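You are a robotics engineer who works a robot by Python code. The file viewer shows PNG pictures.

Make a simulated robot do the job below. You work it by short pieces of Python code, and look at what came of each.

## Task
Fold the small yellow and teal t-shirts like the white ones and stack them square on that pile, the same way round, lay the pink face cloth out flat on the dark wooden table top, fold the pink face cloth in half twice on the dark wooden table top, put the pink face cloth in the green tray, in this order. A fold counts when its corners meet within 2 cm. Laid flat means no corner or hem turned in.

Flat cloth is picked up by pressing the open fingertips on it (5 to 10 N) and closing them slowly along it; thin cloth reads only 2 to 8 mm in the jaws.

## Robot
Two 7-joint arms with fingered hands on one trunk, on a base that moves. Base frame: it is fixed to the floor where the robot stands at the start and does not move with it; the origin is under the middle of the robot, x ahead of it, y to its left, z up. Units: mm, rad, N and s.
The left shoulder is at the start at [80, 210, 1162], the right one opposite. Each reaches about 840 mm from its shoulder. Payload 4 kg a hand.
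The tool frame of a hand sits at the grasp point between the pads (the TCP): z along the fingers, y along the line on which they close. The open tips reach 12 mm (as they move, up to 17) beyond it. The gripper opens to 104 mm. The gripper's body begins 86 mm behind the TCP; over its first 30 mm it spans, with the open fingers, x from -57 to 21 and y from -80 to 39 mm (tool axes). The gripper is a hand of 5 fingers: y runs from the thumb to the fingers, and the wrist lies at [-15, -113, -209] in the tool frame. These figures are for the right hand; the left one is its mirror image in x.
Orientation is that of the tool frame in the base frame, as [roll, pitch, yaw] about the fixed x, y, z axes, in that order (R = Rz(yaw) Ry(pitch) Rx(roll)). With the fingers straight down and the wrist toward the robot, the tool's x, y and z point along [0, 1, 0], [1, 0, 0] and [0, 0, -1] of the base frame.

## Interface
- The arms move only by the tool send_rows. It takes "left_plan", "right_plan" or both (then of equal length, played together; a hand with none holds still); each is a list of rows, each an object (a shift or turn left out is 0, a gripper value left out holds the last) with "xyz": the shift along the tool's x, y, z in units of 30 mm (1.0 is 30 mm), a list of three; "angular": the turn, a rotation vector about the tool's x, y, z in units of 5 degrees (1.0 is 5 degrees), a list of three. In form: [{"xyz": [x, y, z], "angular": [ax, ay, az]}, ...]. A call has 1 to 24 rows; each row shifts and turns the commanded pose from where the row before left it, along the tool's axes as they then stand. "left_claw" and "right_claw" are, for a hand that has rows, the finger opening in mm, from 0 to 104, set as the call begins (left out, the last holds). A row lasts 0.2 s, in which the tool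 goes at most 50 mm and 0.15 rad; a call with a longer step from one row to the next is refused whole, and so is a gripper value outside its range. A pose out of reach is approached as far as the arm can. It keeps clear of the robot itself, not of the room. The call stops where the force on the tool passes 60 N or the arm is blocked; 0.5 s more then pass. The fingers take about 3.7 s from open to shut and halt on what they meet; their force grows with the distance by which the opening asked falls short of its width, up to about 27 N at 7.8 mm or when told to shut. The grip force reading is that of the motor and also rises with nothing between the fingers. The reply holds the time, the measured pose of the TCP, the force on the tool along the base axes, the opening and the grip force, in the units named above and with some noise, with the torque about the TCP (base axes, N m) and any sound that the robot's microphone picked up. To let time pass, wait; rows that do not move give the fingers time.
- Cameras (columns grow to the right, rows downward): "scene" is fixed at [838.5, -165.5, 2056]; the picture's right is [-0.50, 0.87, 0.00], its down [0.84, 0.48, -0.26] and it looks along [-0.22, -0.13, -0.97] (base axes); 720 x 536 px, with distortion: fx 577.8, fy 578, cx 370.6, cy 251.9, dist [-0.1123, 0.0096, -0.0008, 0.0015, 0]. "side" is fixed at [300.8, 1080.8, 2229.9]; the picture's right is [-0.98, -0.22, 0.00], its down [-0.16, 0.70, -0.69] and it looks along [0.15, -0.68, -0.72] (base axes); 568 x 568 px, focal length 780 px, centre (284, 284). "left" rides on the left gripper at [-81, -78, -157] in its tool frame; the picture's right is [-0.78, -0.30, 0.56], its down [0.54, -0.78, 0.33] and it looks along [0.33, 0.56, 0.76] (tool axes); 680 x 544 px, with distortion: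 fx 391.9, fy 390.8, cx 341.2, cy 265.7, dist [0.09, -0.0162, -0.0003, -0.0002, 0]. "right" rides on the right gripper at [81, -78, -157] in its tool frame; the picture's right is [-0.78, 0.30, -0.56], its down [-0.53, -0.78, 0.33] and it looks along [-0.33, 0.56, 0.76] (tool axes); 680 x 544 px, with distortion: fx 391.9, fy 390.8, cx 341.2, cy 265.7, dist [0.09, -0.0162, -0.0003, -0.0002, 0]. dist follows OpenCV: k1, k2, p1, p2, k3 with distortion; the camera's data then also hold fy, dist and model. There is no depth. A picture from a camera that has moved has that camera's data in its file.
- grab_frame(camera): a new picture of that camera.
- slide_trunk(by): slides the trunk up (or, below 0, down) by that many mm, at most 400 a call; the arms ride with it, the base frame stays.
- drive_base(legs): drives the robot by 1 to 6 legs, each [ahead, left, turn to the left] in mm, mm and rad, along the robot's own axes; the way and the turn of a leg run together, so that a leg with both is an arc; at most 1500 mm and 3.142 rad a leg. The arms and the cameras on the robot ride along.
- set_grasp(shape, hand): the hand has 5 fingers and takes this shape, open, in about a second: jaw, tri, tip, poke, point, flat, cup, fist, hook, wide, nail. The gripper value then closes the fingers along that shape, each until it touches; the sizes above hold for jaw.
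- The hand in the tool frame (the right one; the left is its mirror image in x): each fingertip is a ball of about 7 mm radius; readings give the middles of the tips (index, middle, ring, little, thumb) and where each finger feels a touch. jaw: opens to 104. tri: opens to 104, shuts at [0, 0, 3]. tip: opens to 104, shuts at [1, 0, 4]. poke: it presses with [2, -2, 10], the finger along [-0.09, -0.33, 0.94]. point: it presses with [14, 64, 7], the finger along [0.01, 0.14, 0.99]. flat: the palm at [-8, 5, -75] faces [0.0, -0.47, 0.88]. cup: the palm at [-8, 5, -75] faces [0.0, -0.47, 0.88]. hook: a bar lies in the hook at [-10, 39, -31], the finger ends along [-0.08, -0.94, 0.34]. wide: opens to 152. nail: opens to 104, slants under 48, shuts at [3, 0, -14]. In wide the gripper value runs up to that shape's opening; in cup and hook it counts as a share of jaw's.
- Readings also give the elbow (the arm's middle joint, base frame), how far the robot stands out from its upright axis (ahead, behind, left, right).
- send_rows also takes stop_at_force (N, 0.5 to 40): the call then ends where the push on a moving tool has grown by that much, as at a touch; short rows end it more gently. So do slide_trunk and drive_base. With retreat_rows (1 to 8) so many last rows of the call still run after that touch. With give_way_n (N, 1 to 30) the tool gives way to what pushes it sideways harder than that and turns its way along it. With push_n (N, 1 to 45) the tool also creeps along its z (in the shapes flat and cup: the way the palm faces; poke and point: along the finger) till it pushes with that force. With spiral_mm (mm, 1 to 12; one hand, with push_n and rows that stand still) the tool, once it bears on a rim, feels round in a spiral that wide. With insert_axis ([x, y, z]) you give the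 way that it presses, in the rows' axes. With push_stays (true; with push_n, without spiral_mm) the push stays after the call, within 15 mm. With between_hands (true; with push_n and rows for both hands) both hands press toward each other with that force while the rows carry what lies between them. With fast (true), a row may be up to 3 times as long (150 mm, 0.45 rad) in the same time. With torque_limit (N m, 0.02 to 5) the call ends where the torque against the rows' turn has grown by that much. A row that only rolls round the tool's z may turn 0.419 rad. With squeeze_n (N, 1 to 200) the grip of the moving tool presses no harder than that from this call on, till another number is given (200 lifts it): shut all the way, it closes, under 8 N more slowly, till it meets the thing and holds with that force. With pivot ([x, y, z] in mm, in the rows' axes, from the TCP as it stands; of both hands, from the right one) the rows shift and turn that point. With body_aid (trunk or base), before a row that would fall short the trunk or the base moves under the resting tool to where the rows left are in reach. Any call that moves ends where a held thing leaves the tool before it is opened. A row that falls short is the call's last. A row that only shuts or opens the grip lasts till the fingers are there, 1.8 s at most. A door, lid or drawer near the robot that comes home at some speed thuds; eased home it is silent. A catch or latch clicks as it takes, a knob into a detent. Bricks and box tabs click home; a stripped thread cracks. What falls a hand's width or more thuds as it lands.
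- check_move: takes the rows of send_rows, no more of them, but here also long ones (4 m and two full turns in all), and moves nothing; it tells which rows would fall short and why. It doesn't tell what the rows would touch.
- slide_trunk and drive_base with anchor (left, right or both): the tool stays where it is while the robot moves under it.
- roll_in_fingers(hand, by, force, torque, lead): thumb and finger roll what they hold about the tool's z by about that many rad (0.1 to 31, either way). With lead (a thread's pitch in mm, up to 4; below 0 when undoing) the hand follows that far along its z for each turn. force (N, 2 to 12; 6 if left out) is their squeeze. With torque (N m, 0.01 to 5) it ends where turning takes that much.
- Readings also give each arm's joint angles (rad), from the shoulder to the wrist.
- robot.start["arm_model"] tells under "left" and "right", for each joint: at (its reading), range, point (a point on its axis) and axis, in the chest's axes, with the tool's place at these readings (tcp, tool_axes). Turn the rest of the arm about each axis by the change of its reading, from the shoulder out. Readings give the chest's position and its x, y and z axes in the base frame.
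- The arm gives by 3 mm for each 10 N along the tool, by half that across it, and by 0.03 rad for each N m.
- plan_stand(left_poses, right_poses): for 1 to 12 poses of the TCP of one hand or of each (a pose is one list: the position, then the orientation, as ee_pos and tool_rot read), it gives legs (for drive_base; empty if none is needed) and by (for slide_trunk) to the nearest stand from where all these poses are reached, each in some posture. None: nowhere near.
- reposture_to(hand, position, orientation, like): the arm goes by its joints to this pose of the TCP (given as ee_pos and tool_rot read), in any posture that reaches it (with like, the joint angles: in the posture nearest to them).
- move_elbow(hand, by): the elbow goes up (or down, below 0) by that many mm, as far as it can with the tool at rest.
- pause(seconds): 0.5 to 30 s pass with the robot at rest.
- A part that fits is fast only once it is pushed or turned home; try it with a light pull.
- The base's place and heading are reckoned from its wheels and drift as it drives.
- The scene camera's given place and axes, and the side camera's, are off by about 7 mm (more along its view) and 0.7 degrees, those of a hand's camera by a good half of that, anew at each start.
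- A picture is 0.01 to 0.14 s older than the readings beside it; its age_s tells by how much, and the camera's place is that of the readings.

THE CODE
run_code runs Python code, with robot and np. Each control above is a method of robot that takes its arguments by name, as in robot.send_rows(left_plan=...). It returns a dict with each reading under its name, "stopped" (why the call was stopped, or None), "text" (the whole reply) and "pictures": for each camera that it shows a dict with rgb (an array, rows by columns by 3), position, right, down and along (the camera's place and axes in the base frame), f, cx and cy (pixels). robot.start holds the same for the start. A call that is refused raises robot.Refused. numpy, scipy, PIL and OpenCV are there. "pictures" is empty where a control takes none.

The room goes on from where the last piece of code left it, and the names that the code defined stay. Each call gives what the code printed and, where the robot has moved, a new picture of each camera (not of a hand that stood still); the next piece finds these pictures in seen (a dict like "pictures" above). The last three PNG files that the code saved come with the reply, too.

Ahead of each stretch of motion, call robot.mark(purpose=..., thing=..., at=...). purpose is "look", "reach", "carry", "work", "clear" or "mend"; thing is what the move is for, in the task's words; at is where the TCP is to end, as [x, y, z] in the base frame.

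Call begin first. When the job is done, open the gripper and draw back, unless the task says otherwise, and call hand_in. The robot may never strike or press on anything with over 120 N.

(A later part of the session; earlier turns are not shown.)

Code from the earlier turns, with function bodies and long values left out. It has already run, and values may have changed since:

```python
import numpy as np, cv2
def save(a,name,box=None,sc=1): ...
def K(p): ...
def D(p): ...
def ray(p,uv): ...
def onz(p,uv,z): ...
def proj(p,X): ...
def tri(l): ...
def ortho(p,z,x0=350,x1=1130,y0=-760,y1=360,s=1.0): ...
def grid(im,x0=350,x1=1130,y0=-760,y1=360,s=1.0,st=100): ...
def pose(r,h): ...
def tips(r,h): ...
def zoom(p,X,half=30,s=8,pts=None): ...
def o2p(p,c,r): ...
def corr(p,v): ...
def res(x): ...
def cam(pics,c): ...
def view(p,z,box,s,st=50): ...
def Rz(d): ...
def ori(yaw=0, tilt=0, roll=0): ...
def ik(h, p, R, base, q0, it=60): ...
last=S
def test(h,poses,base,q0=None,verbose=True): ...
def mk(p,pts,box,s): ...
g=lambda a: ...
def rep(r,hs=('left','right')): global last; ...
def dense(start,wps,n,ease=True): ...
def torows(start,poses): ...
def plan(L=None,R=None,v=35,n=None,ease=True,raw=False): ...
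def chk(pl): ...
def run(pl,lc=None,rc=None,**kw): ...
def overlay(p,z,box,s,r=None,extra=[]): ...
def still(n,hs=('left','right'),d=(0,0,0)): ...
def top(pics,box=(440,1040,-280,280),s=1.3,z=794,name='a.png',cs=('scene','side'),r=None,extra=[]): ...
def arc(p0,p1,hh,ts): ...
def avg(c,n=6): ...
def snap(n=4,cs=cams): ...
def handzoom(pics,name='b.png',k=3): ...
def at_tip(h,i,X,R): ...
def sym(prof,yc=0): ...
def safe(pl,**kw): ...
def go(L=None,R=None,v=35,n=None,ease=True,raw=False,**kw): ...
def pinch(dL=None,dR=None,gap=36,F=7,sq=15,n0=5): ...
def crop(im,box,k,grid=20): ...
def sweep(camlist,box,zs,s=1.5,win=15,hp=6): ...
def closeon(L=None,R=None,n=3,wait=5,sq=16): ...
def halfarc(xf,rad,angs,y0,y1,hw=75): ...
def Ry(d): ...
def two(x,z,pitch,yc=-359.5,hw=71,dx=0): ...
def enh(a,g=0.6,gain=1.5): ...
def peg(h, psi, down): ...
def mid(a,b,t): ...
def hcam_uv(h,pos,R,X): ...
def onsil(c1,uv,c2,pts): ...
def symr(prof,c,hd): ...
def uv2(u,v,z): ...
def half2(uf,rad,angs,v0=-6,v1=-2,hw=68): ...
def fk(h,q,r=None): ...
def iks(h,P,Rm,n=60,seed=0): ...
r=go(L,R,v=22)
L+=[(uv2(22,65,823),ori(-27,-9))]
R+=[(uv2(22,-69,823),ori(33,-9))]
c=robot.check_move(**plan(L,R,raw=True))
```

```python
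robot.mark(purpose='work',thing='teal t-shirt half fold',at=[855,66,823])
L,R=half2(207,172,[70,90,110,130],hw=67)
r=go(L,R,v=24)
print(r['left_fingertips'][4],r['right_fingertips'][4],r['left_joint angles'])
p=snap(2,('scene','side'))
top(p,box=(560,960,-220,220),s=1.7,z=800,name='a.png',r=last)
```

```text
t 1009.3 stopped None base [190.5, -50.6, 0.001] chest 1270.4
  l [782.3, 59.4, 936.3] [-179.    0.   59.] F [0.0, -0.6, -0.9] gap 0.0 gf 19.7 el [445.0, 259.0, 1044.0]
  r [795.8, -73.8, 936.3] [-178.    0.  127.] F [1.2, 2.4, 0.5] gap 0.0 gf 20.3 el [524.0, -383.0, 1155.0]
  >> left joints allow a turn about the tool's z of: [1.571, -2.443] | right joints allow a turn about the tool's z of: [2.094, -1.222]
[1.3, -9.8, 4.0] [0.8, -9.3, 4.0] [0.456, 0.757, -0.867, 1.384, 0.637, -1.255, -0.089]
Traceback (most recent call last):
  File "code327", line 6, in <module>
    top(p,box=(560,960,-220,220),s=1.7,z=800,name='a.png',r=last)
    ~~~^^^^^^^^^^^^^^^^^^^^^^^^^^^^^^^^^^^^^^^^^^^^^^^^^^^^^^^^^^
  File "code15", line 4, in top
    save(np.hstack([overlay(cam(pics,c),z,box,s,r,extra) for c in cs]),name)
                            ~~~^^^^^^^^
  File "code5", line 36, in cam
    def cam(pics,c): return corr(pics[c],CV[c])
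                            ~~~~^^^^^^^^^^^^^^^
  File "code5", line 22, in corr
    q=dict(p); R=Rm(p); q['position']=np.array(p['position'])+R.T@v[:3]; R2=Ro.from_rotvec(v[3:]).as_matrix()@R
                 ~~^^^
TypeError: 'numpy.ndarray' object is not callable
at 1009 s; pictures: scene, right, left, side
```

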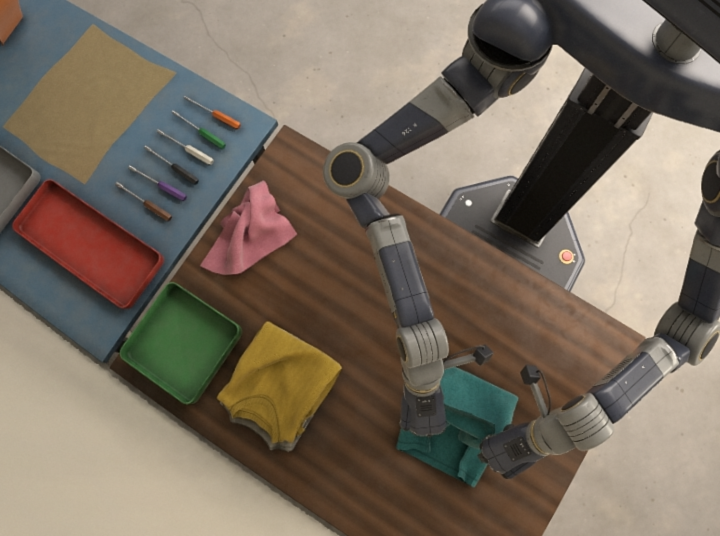

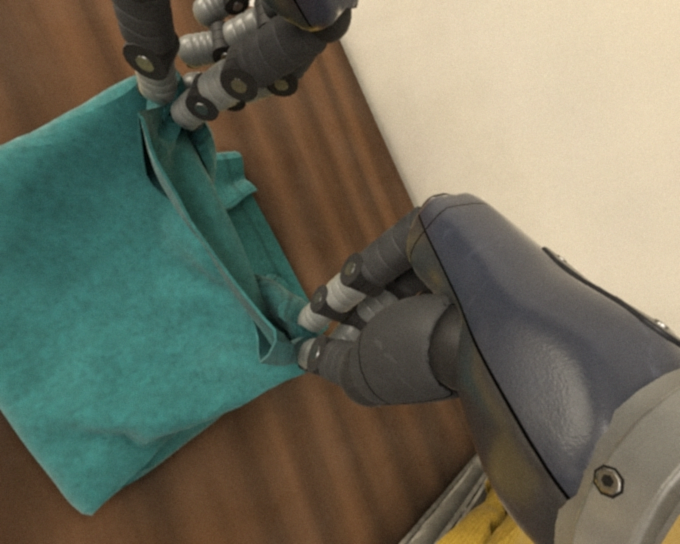

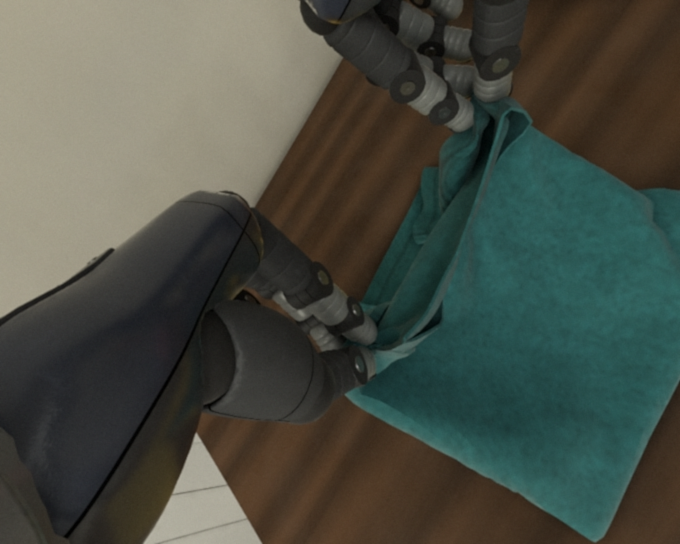

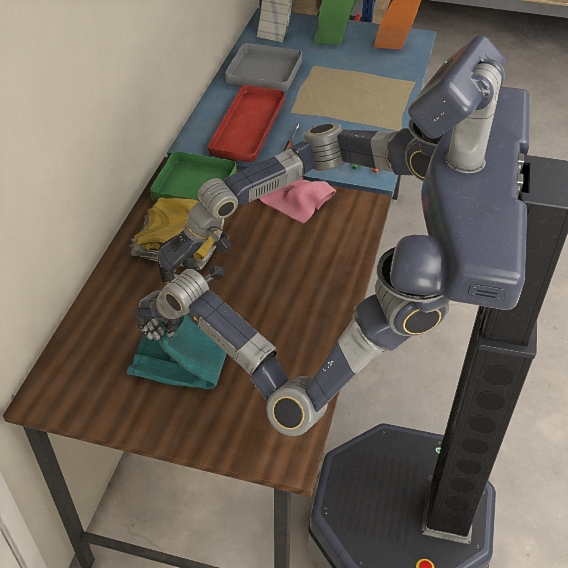

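```python
def Rm(p): return np.array([p['right'],p['down'],p['along']],float)
import types
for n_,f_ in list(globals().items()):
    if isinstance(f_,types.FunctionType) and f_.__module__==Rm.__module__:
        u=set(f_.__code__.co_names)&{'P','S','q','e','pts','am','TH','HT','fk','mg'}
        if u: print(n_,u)
top(p,box=(560,960,-220,220),s=1.7,z=800,name='a.png',r=last)
```

```text
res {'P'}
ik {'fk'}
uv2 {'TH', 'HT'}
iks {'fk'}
at 1009 s; pictures: a.png
```

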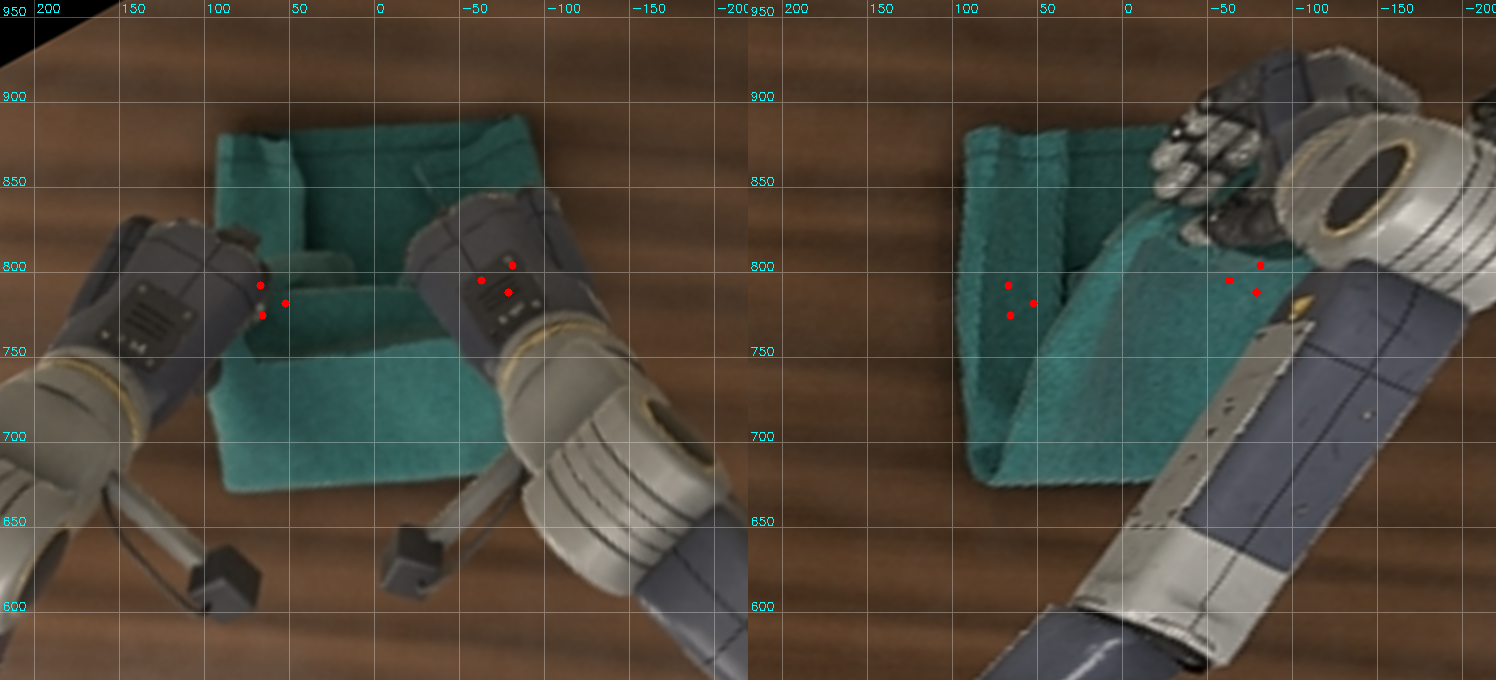

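```python
L,R=half2(207,172,[150,166],hw=67)
L+=[(uv2(24,65,824),ori(-27,-9))]; R+=[(uv2(24,-69,824),ori(33,-9))]
r=go(L,R,v=18)
print(r['left_fingertips'][4],r['right_fingertips'][4],r['left_joint angles'])
p=snap(3)
top(p,box=(620,960,-180,180),s=2.1,z=805,name='a.png',r=last)
```

```text
t 1012.5 stopped None base [190.5, -50.6, 0.001] chest 1271.5
  l [852.8, 66.3, 823.9] [-171.   -0.   63.] F [-0.4, 0.7, 0.2] gap 0.0 gf 19.9 el [503.0, 211.0, 1083.0]
  r [866.4, -67.7, 823.6] [-171.   -0.  123.] F [0.8, 1.1, 0.1] gap 0.0 gf 20.3 el [546.0, -248.0, 1143.0]
  >> left joints allow a turn about the tool's z of: [0.349, -1.222] | right joints allow a turn about the tool's z of: [0.873, 0.0]
[1.3, -9.8, 4.0] [0.8, -9.3, 4.0] [0.161, 0.937, -0.824, 0.625, 0.744, -0.934, -0.223]
at 1013 s; pictures: scene, right, left, side, a.png
```

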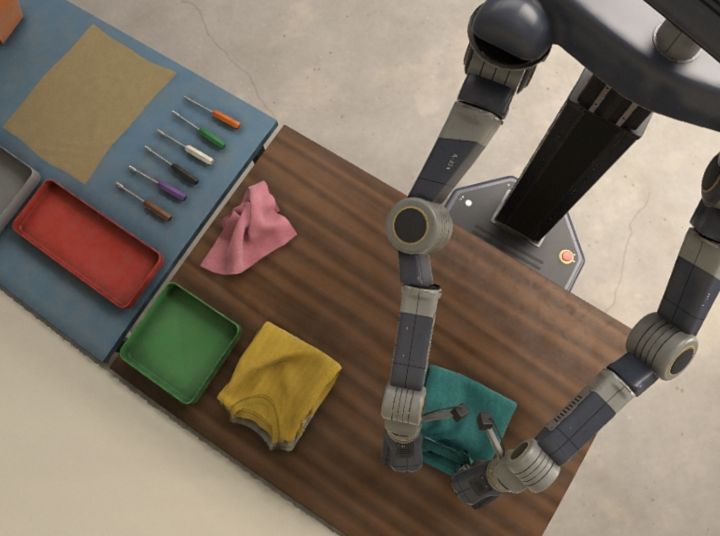

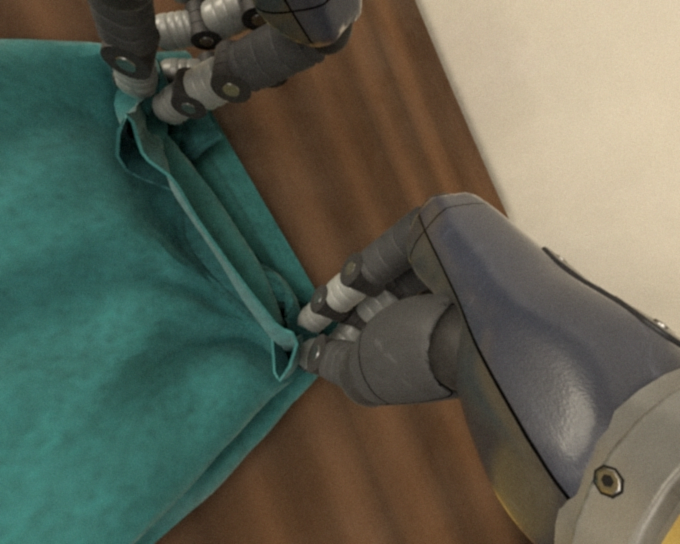

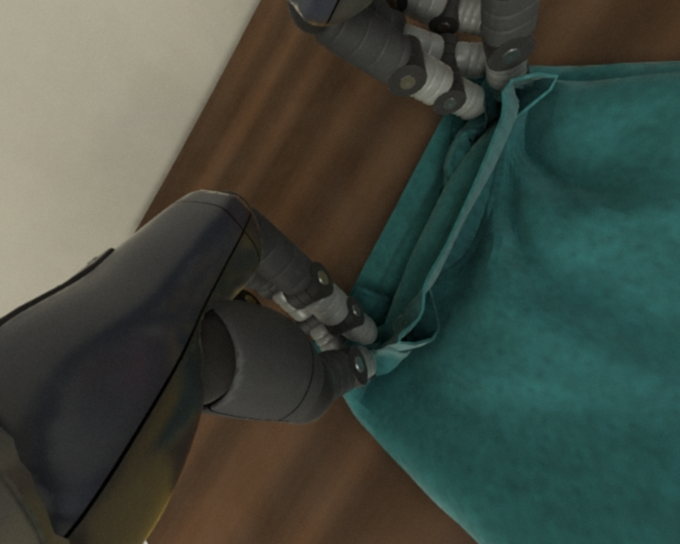

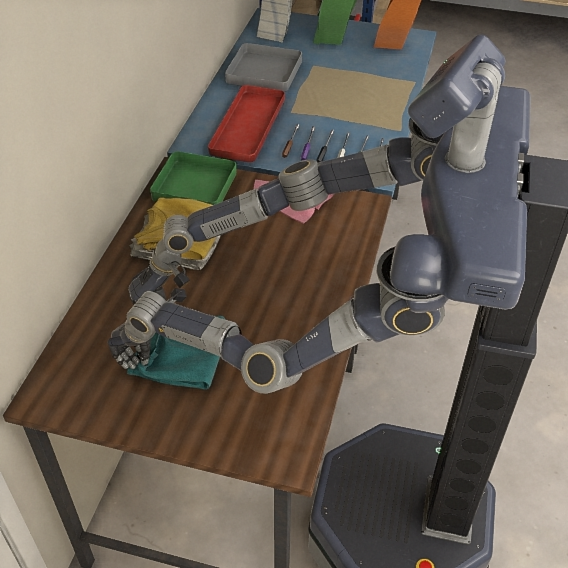

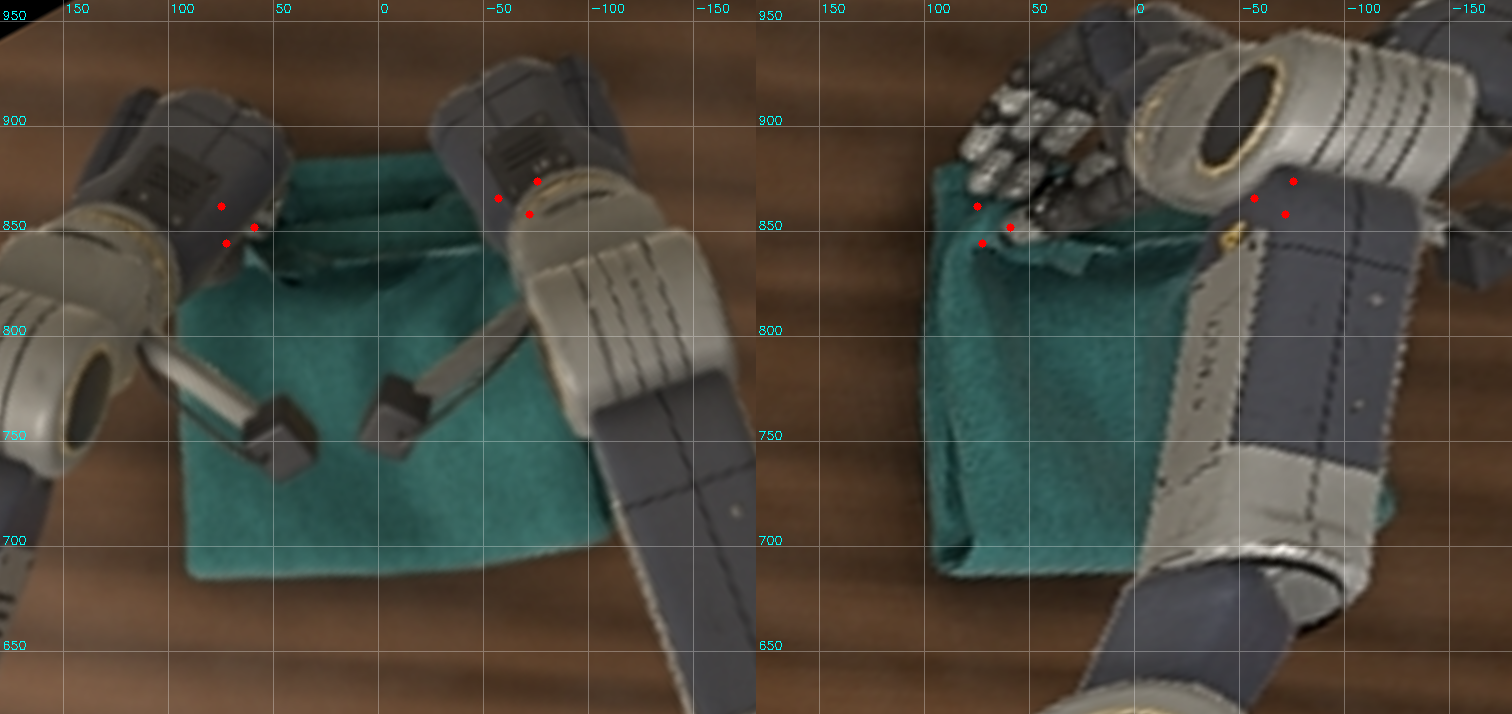

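```python
robot.mark(purpose='clear',thing='teal t-shirt',at=[860,125,880])
pl=plan([(uv2(7,65,823),ori(-27,-7))],[(uv2(8,-69,823),ori(31,-7))],n=7,ease=False)
r=safe(pl,lc=38,rc=38)
p=snap(2)
top(p,box=(620,960,-180,180),s=2.1,z=805,name='a.png',r=last)
```

```text
t 1014.9 stopped None base [190.5, -50.6, 0.001] chest 1271.5
  l [869.3, 67.9, 822.9] [-173.    0.   63.] F [0.5, 0.4, -1.1] gap 37.2 gf 0.0 el [510.0, 205.0, 1089.0]
  r [883.4, -65.5, 823.1] [-173.    0.  121.] F [-0.6, -0.9, 1.2] gap 37.5 gf 0.0 el [547.0, -218.0, 1150.0]
  >> left joints allow a turn about the tool's z of: [0.349, -1.222] | right joints allow a turn about the tool's z of: [0.0, 0.0]
at 1015 s; pictures: scene, right, left, side, a.png
```

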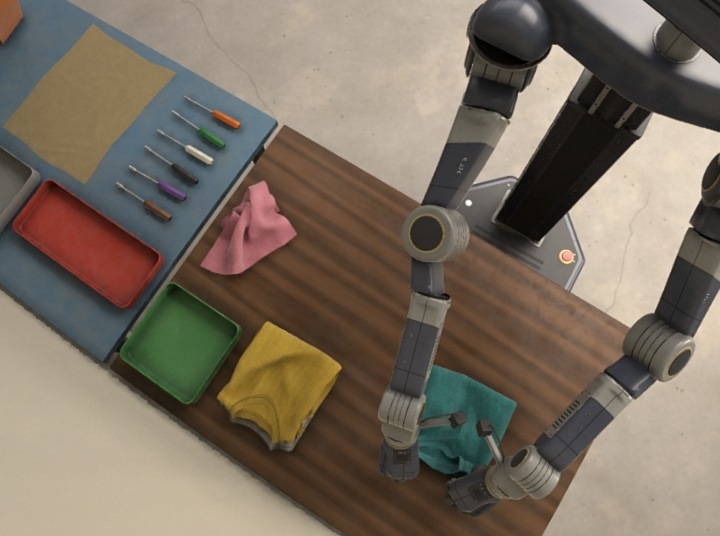

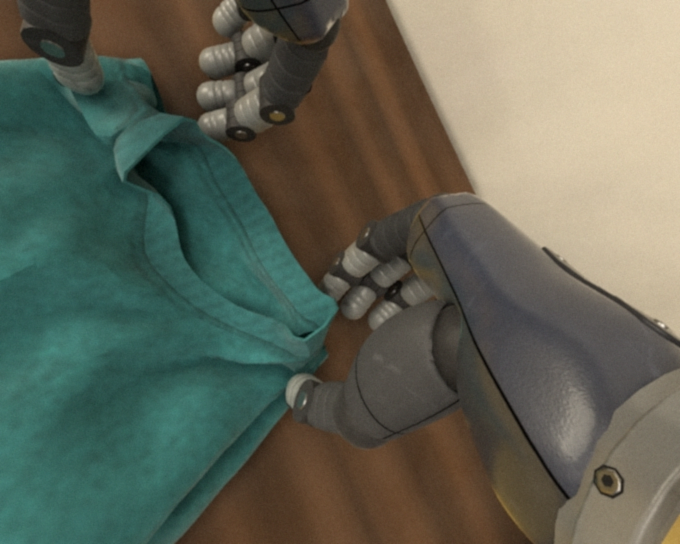

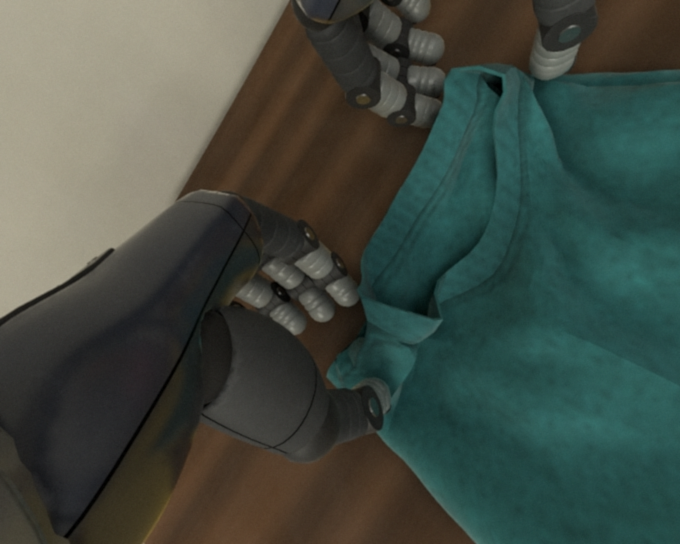

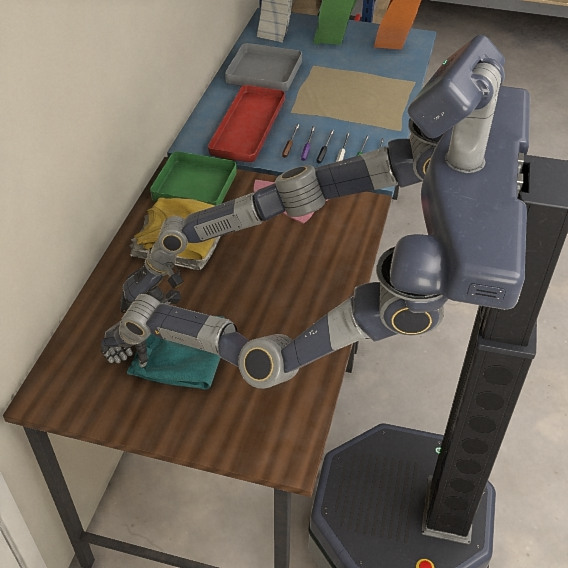

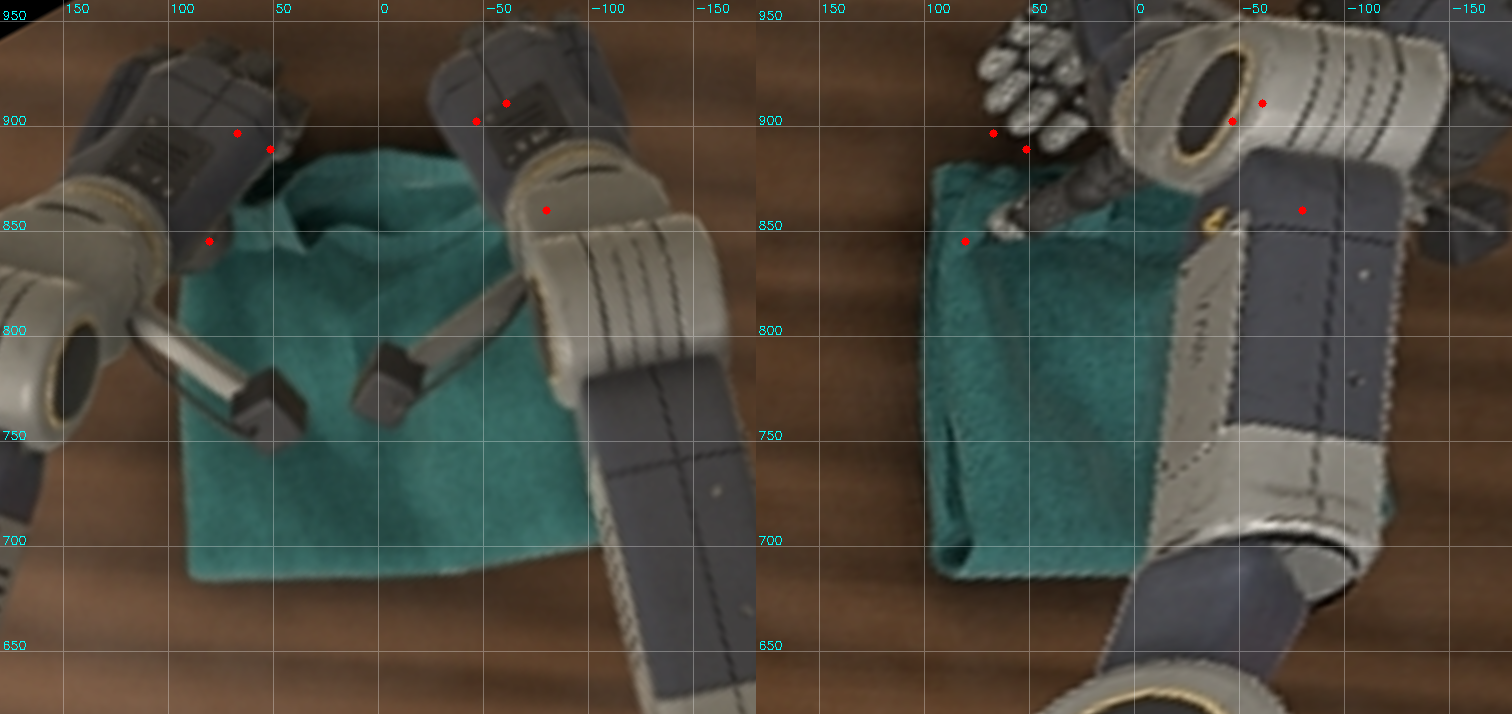

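```python
L=[([872,80,836],ori(-30,-4)),([862,112,868],ori(-45,4)),([842,140,895],ori(-62,12))]
R=[([880,-82,834],ori(33,-4)),([862,-112,868],ori(48,4)),([845,-140,895],ori(66,12))]
r=go(L,R,v=24,lc=42,rc=42)
p=snap(4)
top(p,box=(620,960,-180,180),s=2.1,z=805,name='a.png',r=last)
```

```text
t 1017.8 stopped None base [190.5, -50.6, 0.001] chest 1271.3
  l [841.9, 140.3, 895.5] [168.  -0.  28.] F [-0.9, 1.2, -1.6] gap 41.1 gf 0.1 el [478.0, 268.0, 1078.0]
  r [844.7, -138.6, 895.9] [168.   0. 156.] F [0.4, 0.6, -0.4] gap 40.8 gf 0.1 el [505.0, -370.0, 1111.0]
  >> left joints allow a turn about the tool's z of: [0.349, -2.967] | right joints allow a turn about the tool's z of: [2.793, -0.349]
at 1018 s; pictures: scene, right, left, side, a.png
```

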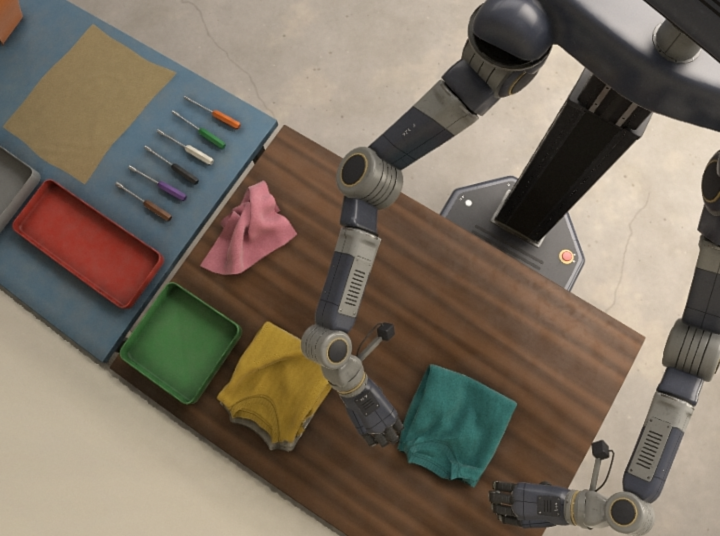

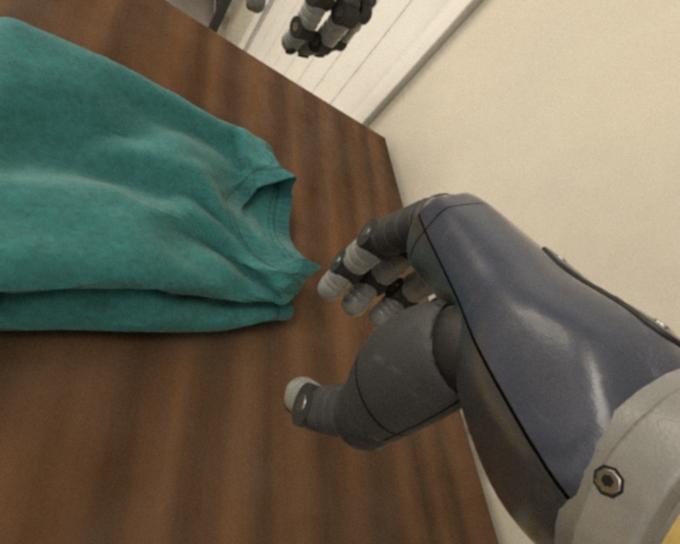

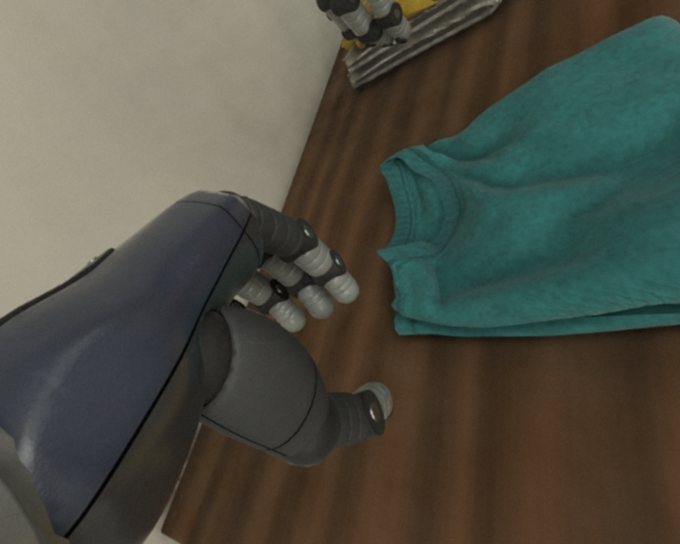

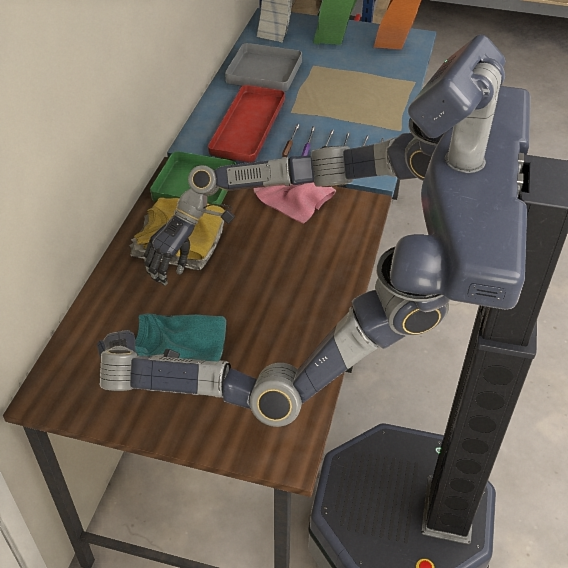

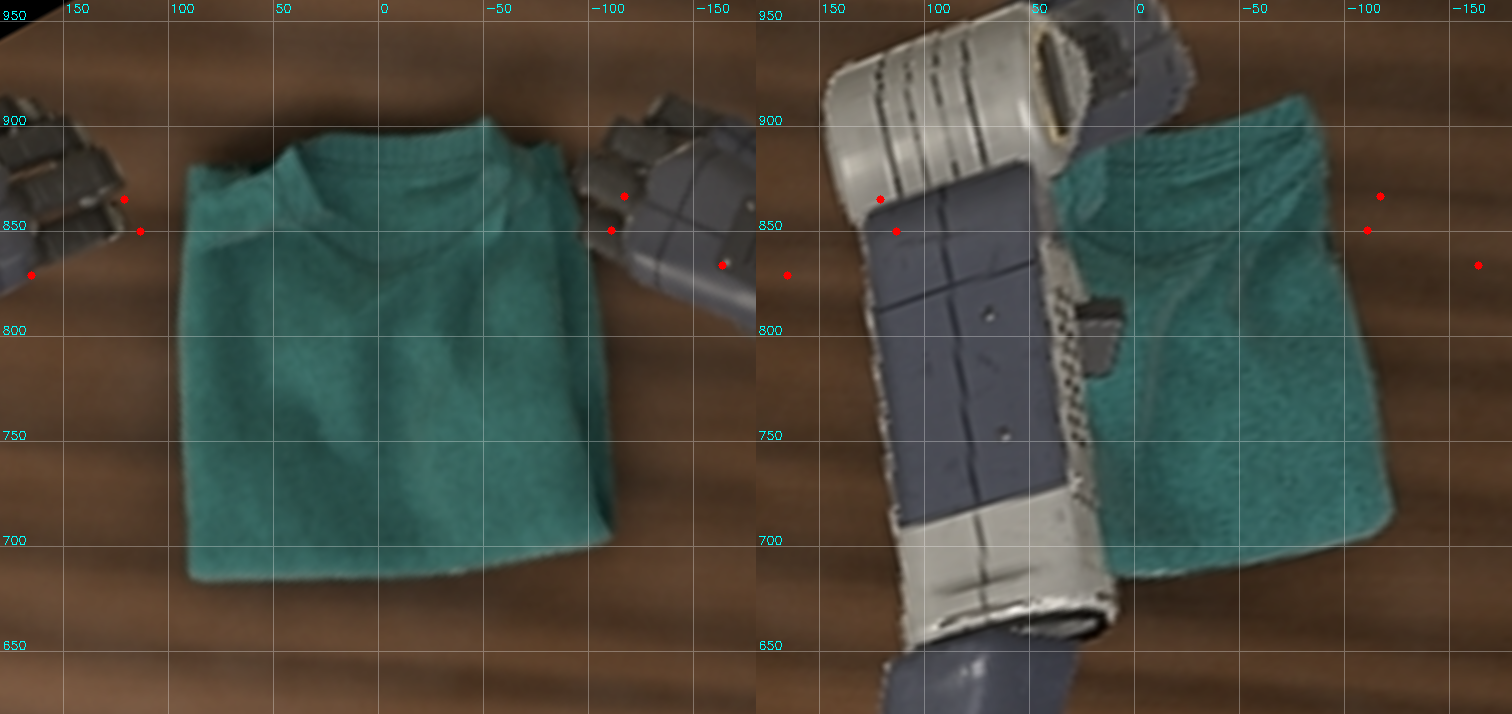

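```python
A=np.hstack([overlay(cam(p,'left'),797,(760,920,20,130),3.3,None,[]),overlay(cam(p,'left'),812,(760,920,20,130),3.3,None,[]),overlay(cam(p,'right'),797,(760,920,-130,-20),3.3,None,[]),overlay(cam(p,'right'),818,(760,920,-130,-20),3.3,None,[])])
save(enh(A,0.85,1.2),'a.png')
top(p,box=(760,1050,-500,-230),s=2.7,z=850,name='b.png',r=None)
```

```text
at 1018 s; pictures: a.png, b.png
```

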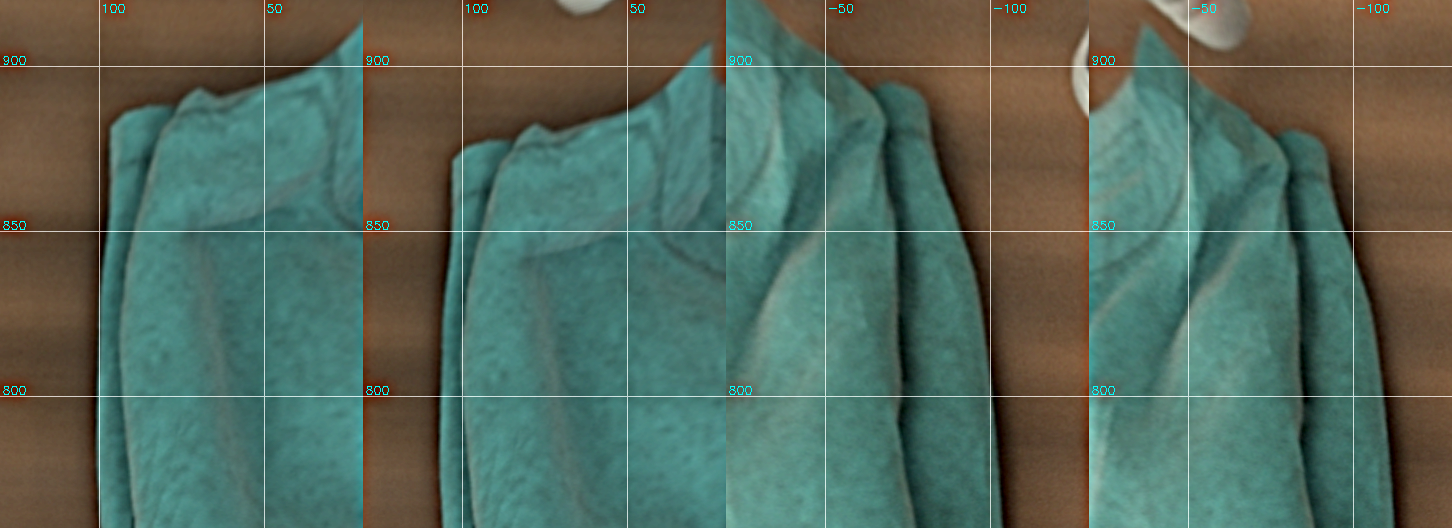

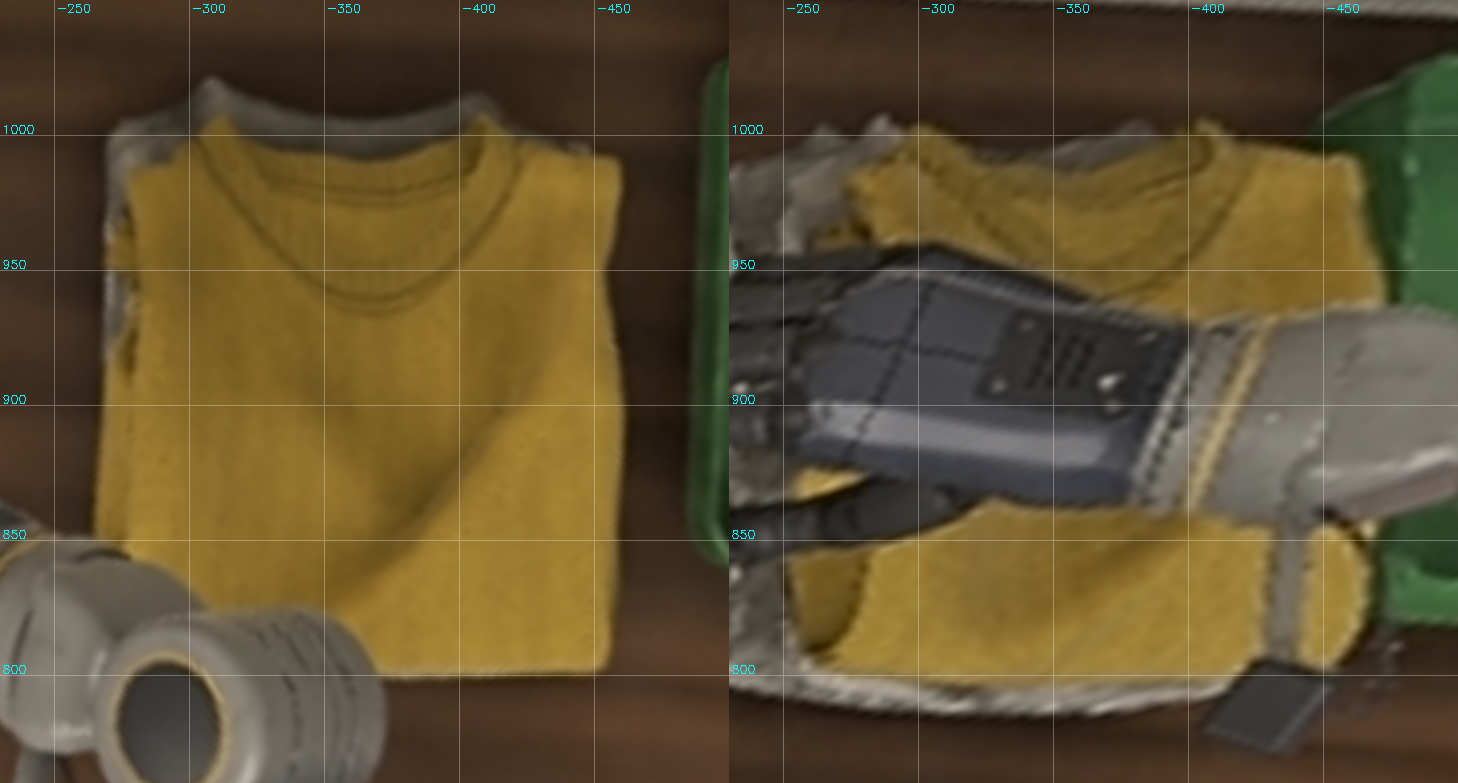

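```python
robot.mark(purpose='reach',thing='folded teal t-shirt',at=[838,85,812])
r=robot.drive_base(legs=[[85,0,0]],anchor='both'); rep(r,['left','right'])
L=[([839,96,858],ori(-64,14)),([838,86,838],ori(-65,14))]
R=[([848,-90,860],ori(74,14)),([849,-77,840],ori(75,14))]
r=go(L,R,v=20)
p=snap(3,('left','right'))
ex=[tips(r,'left')[4],tips(r,'right')[4],tips(r,'left')[0],tips(r,'right')[0]]
print(np.round(ex))
save(enh(np.hstack([overlay(cam(p,c),797,(740,920,-130,130),2.8,None,ex) for c in ('left','right')]),0.85,1.2),'a.png')
```

```text
t 1020.2 stopped None base [282.5, -51.2, 0.002] chest 1271.4
  l [840.4, 140.4, 895.3] [168.  -0.  28.] F [1.4, -0.7, -1.1] gap 41.1 gf 0.1 el [482.0, 277.0, 1023.0]
  r [843.5, -139.2, 895.4] [168.   0. 156.] F [0.6, -0.1, -0.1] gap 40.8 gf 0.0 el [523.0, -421.0, 1076.0]
t 1022.6 stopped None base [282.4, -51.2, 0.002] chest 1271.4
  l [839.5, 86.0, 838.1] [166.   0.  25.] F [-1.0, 0.4, 0.6] gap 41.1 gf 0.1 el [482.0, 252.0, 1013.0]
  r [849.1, -76.5, 839.7] [166.   0. 165.] F [0.7, 0.2, 0.6] gap 40.8 gf 0.1 el [551.0, -365.0, 1065.0]
  >> left joints allow a turn about the tool's z of: [1.222, -3.84] | right joints allow a turn about the tool's z of: [3.316, -0.698]
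[[ 828.  111.  828.]
 [ 842. -103.  830.]
 [ 846.   58.  840.]
 [ 851.  -49.  842.]]
at 1023 s; pictures: scene, right, left, side, a.png
```

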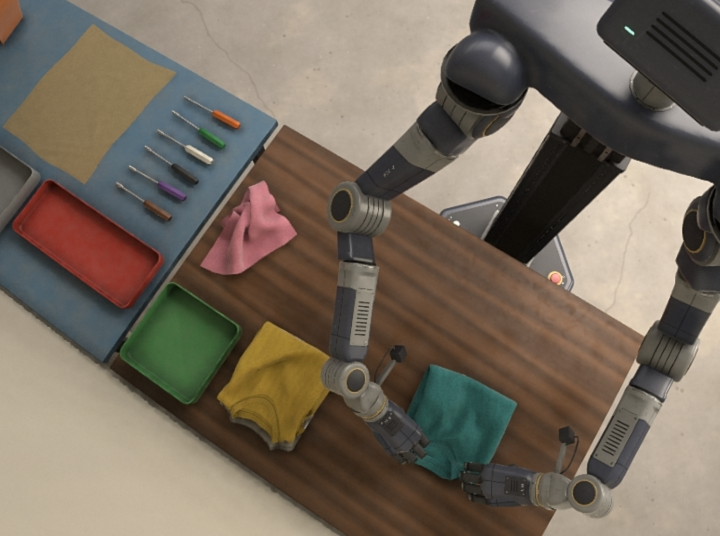

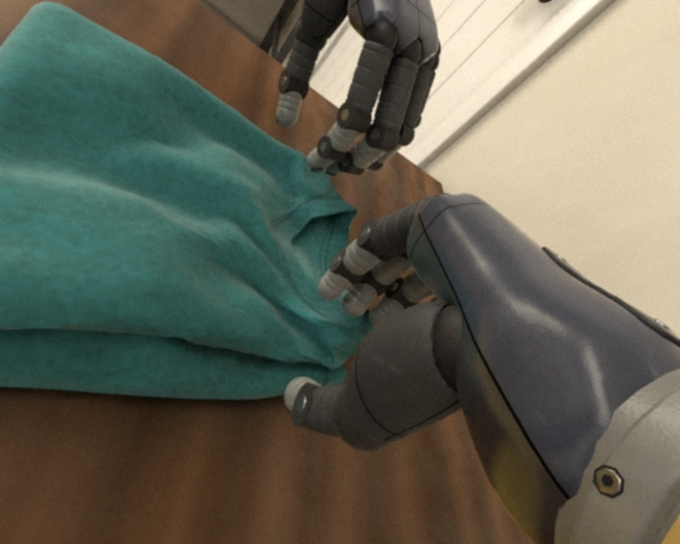

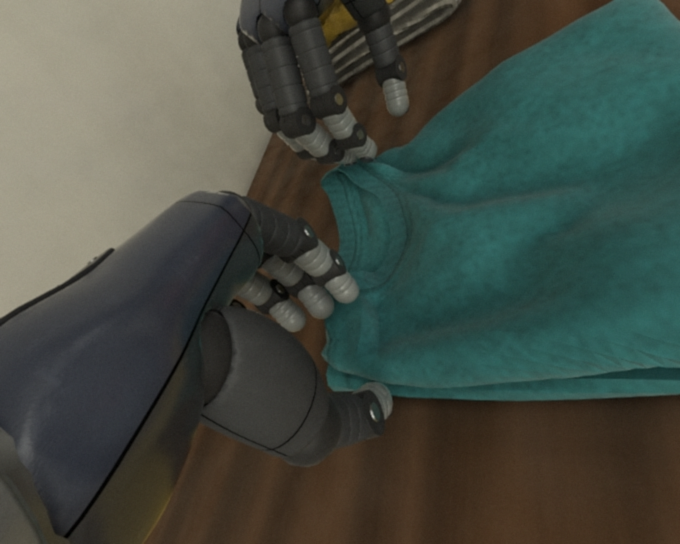

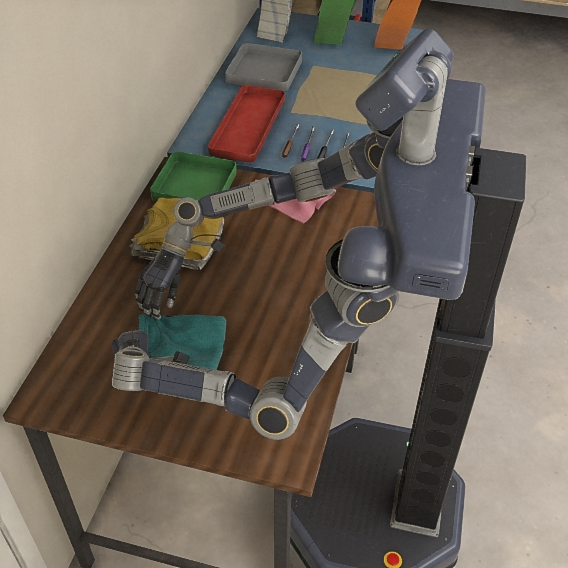

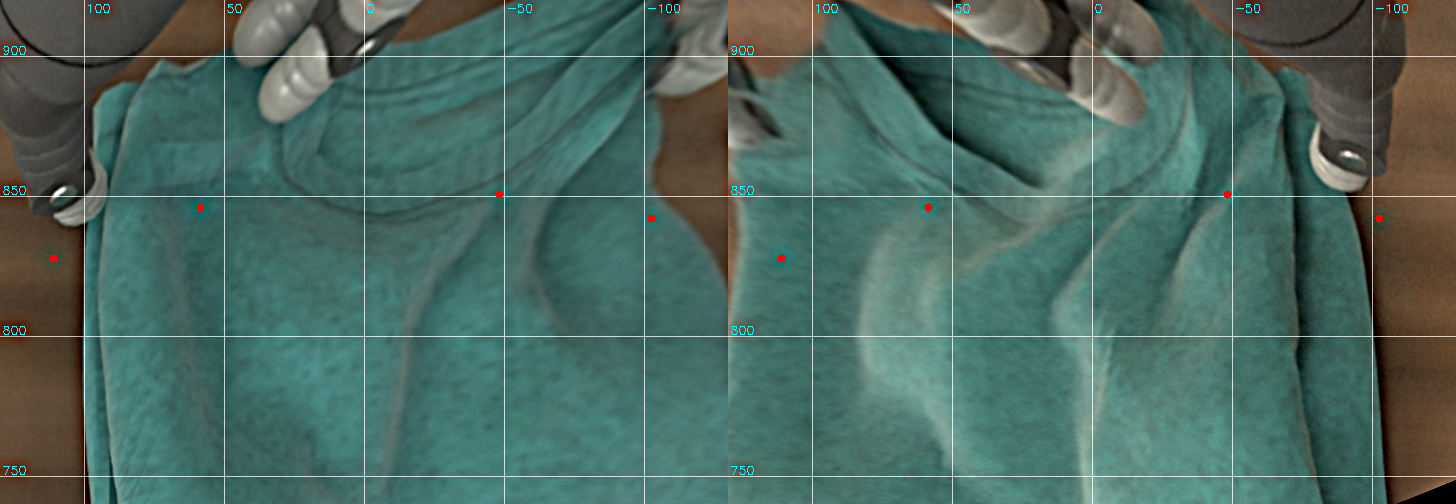

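```python
r=go([([838,87,812],ori(-65,14))],[([848,-79.5,812],ori(75,14))],v=12)
r=pinch(12,15,gap=42,F=7,sq=22,n0=4)
print(r['left_fingertips'],r['right_fingertips'])
```

```text
t 1023.6 stopped None base [282.4, -51.2, 0.002] chest 1271.3
  l [838.0, 87.3, 811.9] [166.   0.  25.] F [-0.2, -1.0, 0.7] gap 41.1 gf 0.0 el [482.0, 248.0, 1011.0]
  r [848.0, -79.8, 812.2] [166.   0. 165.] F [1.0, 1.4, 1.6] gap 40.8 gf 0.1 el [550.0, -358.0, 1061.0]
  >> left joints allow a turn about the tool's z of: [1.047, -3.665] | right joints allow a turn about the tool's z of: [0.524, -0.524]
t 1024.9 stopped None base [282.4, -51.2, 0.002] chest 1271.4
  l [838.8, 86.4, 809.0] [166.   0.  25.] F [-2.5, 1.6, 7.8] gap 42.3 gf 0.0 el [484.0, 247.0, 1013.0]
  r [847.9, -78.4, 809.2] [166.   0. 165.] F [0.0, -0.6, 4.4] gap 41.4 gf 0.0 el [552.0, -355.0, 1061.0]
  >> left_mean force: [-1.55, 0.96, 5.05] | left_touch: [-, -, -, -, [-3.7, -33.2, 12.3]] | right_mean force: [-0.09, -0.07, 3.13] | right_touch: [-, -, -, -, [4.6, -31.8, 12.4]] | left joints allow a turn about the tool's z of: [0.873, -3.665] | right joints allow a turn about the tool's z of: [0.524, -0.524]
t 1027.6 stopped None base [282.4, -51.2, 0.002] chest 1271.4
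  l [844.6, 74.1, 808.0] [166.  -0.  25.] F [0.2, 0.2, 6.3] gap 0.0 gf 21.7 el [490.0, 243.0, 1014.0]
  r [852.1, -62.4, 807.7] [166.   0. 165.] F [-1.7, -0.7, 7.6] gap 0.0 gf 22.0 el [559.0, -343.0, 1062.0]
  >> left_mean force: [-1.51, 0.88, 6.39] | right_mean force: [-0.21, -0.16, 6.95] | left joints allow a turn about the tool's z of: [0.873, -3.491] | right joints allow a turn about the tool's z of: [0.524, -0.524]
left tips y [2.3, 4.5, 0.3, 1.7, -11.9]
right tips y [4.6, 6.3, 2.4, 1.8, -12.3]
[[-6.5, 2.3, 3.4], [10.2, 4.5, 5.4], [28.6, 0.3, -0.5], [42.0, 1.7, -11.7], [-0.1, -11.9, 4.1]] [[4.4, 4.6, 5.0], [-10.8, 6.3, 4.1], [-27.7, 2.4, 1.0], [-42.2, 1.8, -12.3], [-1.2, -12.3, 2.7]]
at 1028 s; pictures: scene, right, left, side
```

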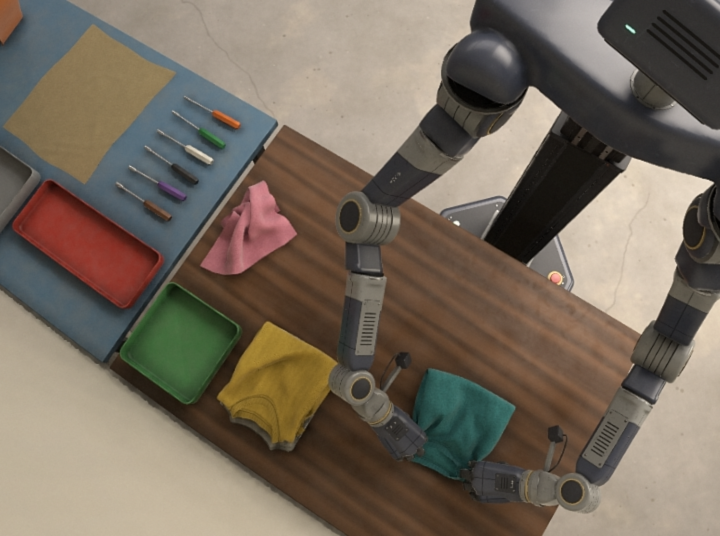

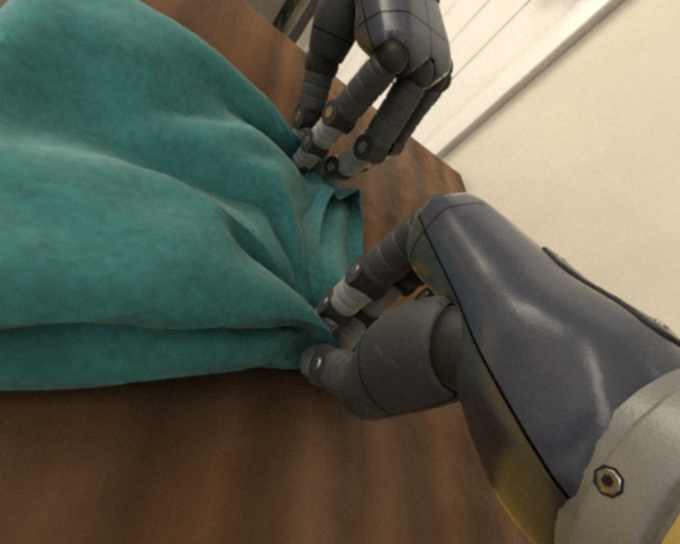

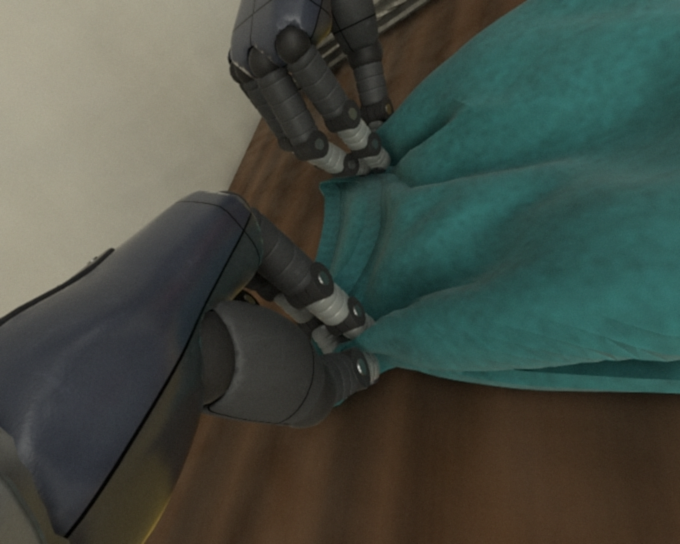

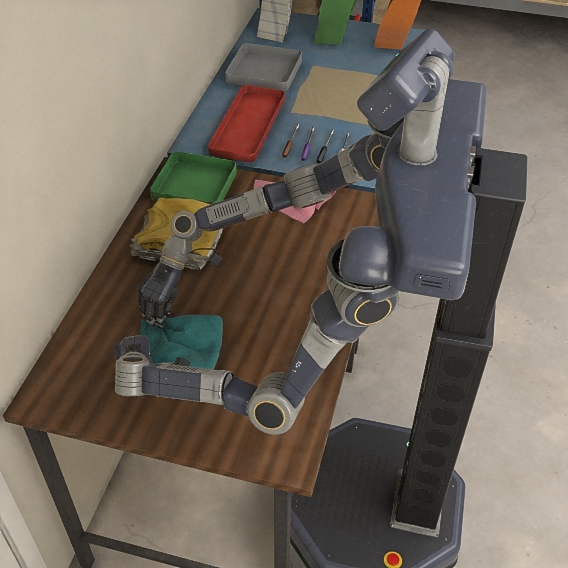

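```python
robot.mark(purpose='carry',thing='folded teal t-shirt',at=[826,75,878])
RL0,RR0=ori(-65,14),ori(75,14)
L=[([841,75,840],Ry(-2)@RL0),([826,75,878],Ry(-6)@RL0)]
R=[([848,-63.5,840],Ry(-2)@RR0),([833,-64.5,878],Ry(-6)@RR0)]
r=go(L,R,v=14)
print(r['left_fingertips'][4],r['right_fingertips'][4])
p=snap(3,('side',))
save(enh(crop(p['side']['rgb'],(100,270,260,410),6),0.8,1.3),'b.png')
```

```text
t 1029.7 stopped None base [282.4, -51.2, 0.002] chest 1271.8
  l [825.0, 74.9, 873.8] [164.  -5.  25.] F [0.4, 0.6, -0.5] gap 0.0 gf 22.3 el [454.0, 243.0, 999.0]
  r [833.1, -65.2, 875.2] [165.   5. 165.] F [1.5, 2.0, -0.6] gap 0.0 gf 22.5 el [534.0, -387.0, 1062.0]
  >> left joints allow a turn about the tool's z of: [2.269, -4.189] | right joints allow a turn about the tool's z of: [4.014, -1.92]
[-0.1, -11.9, 4.1] [-1.6, -10.9, 3.0]
at 1030 s; pictures: scene, right, left, side, b.png
```

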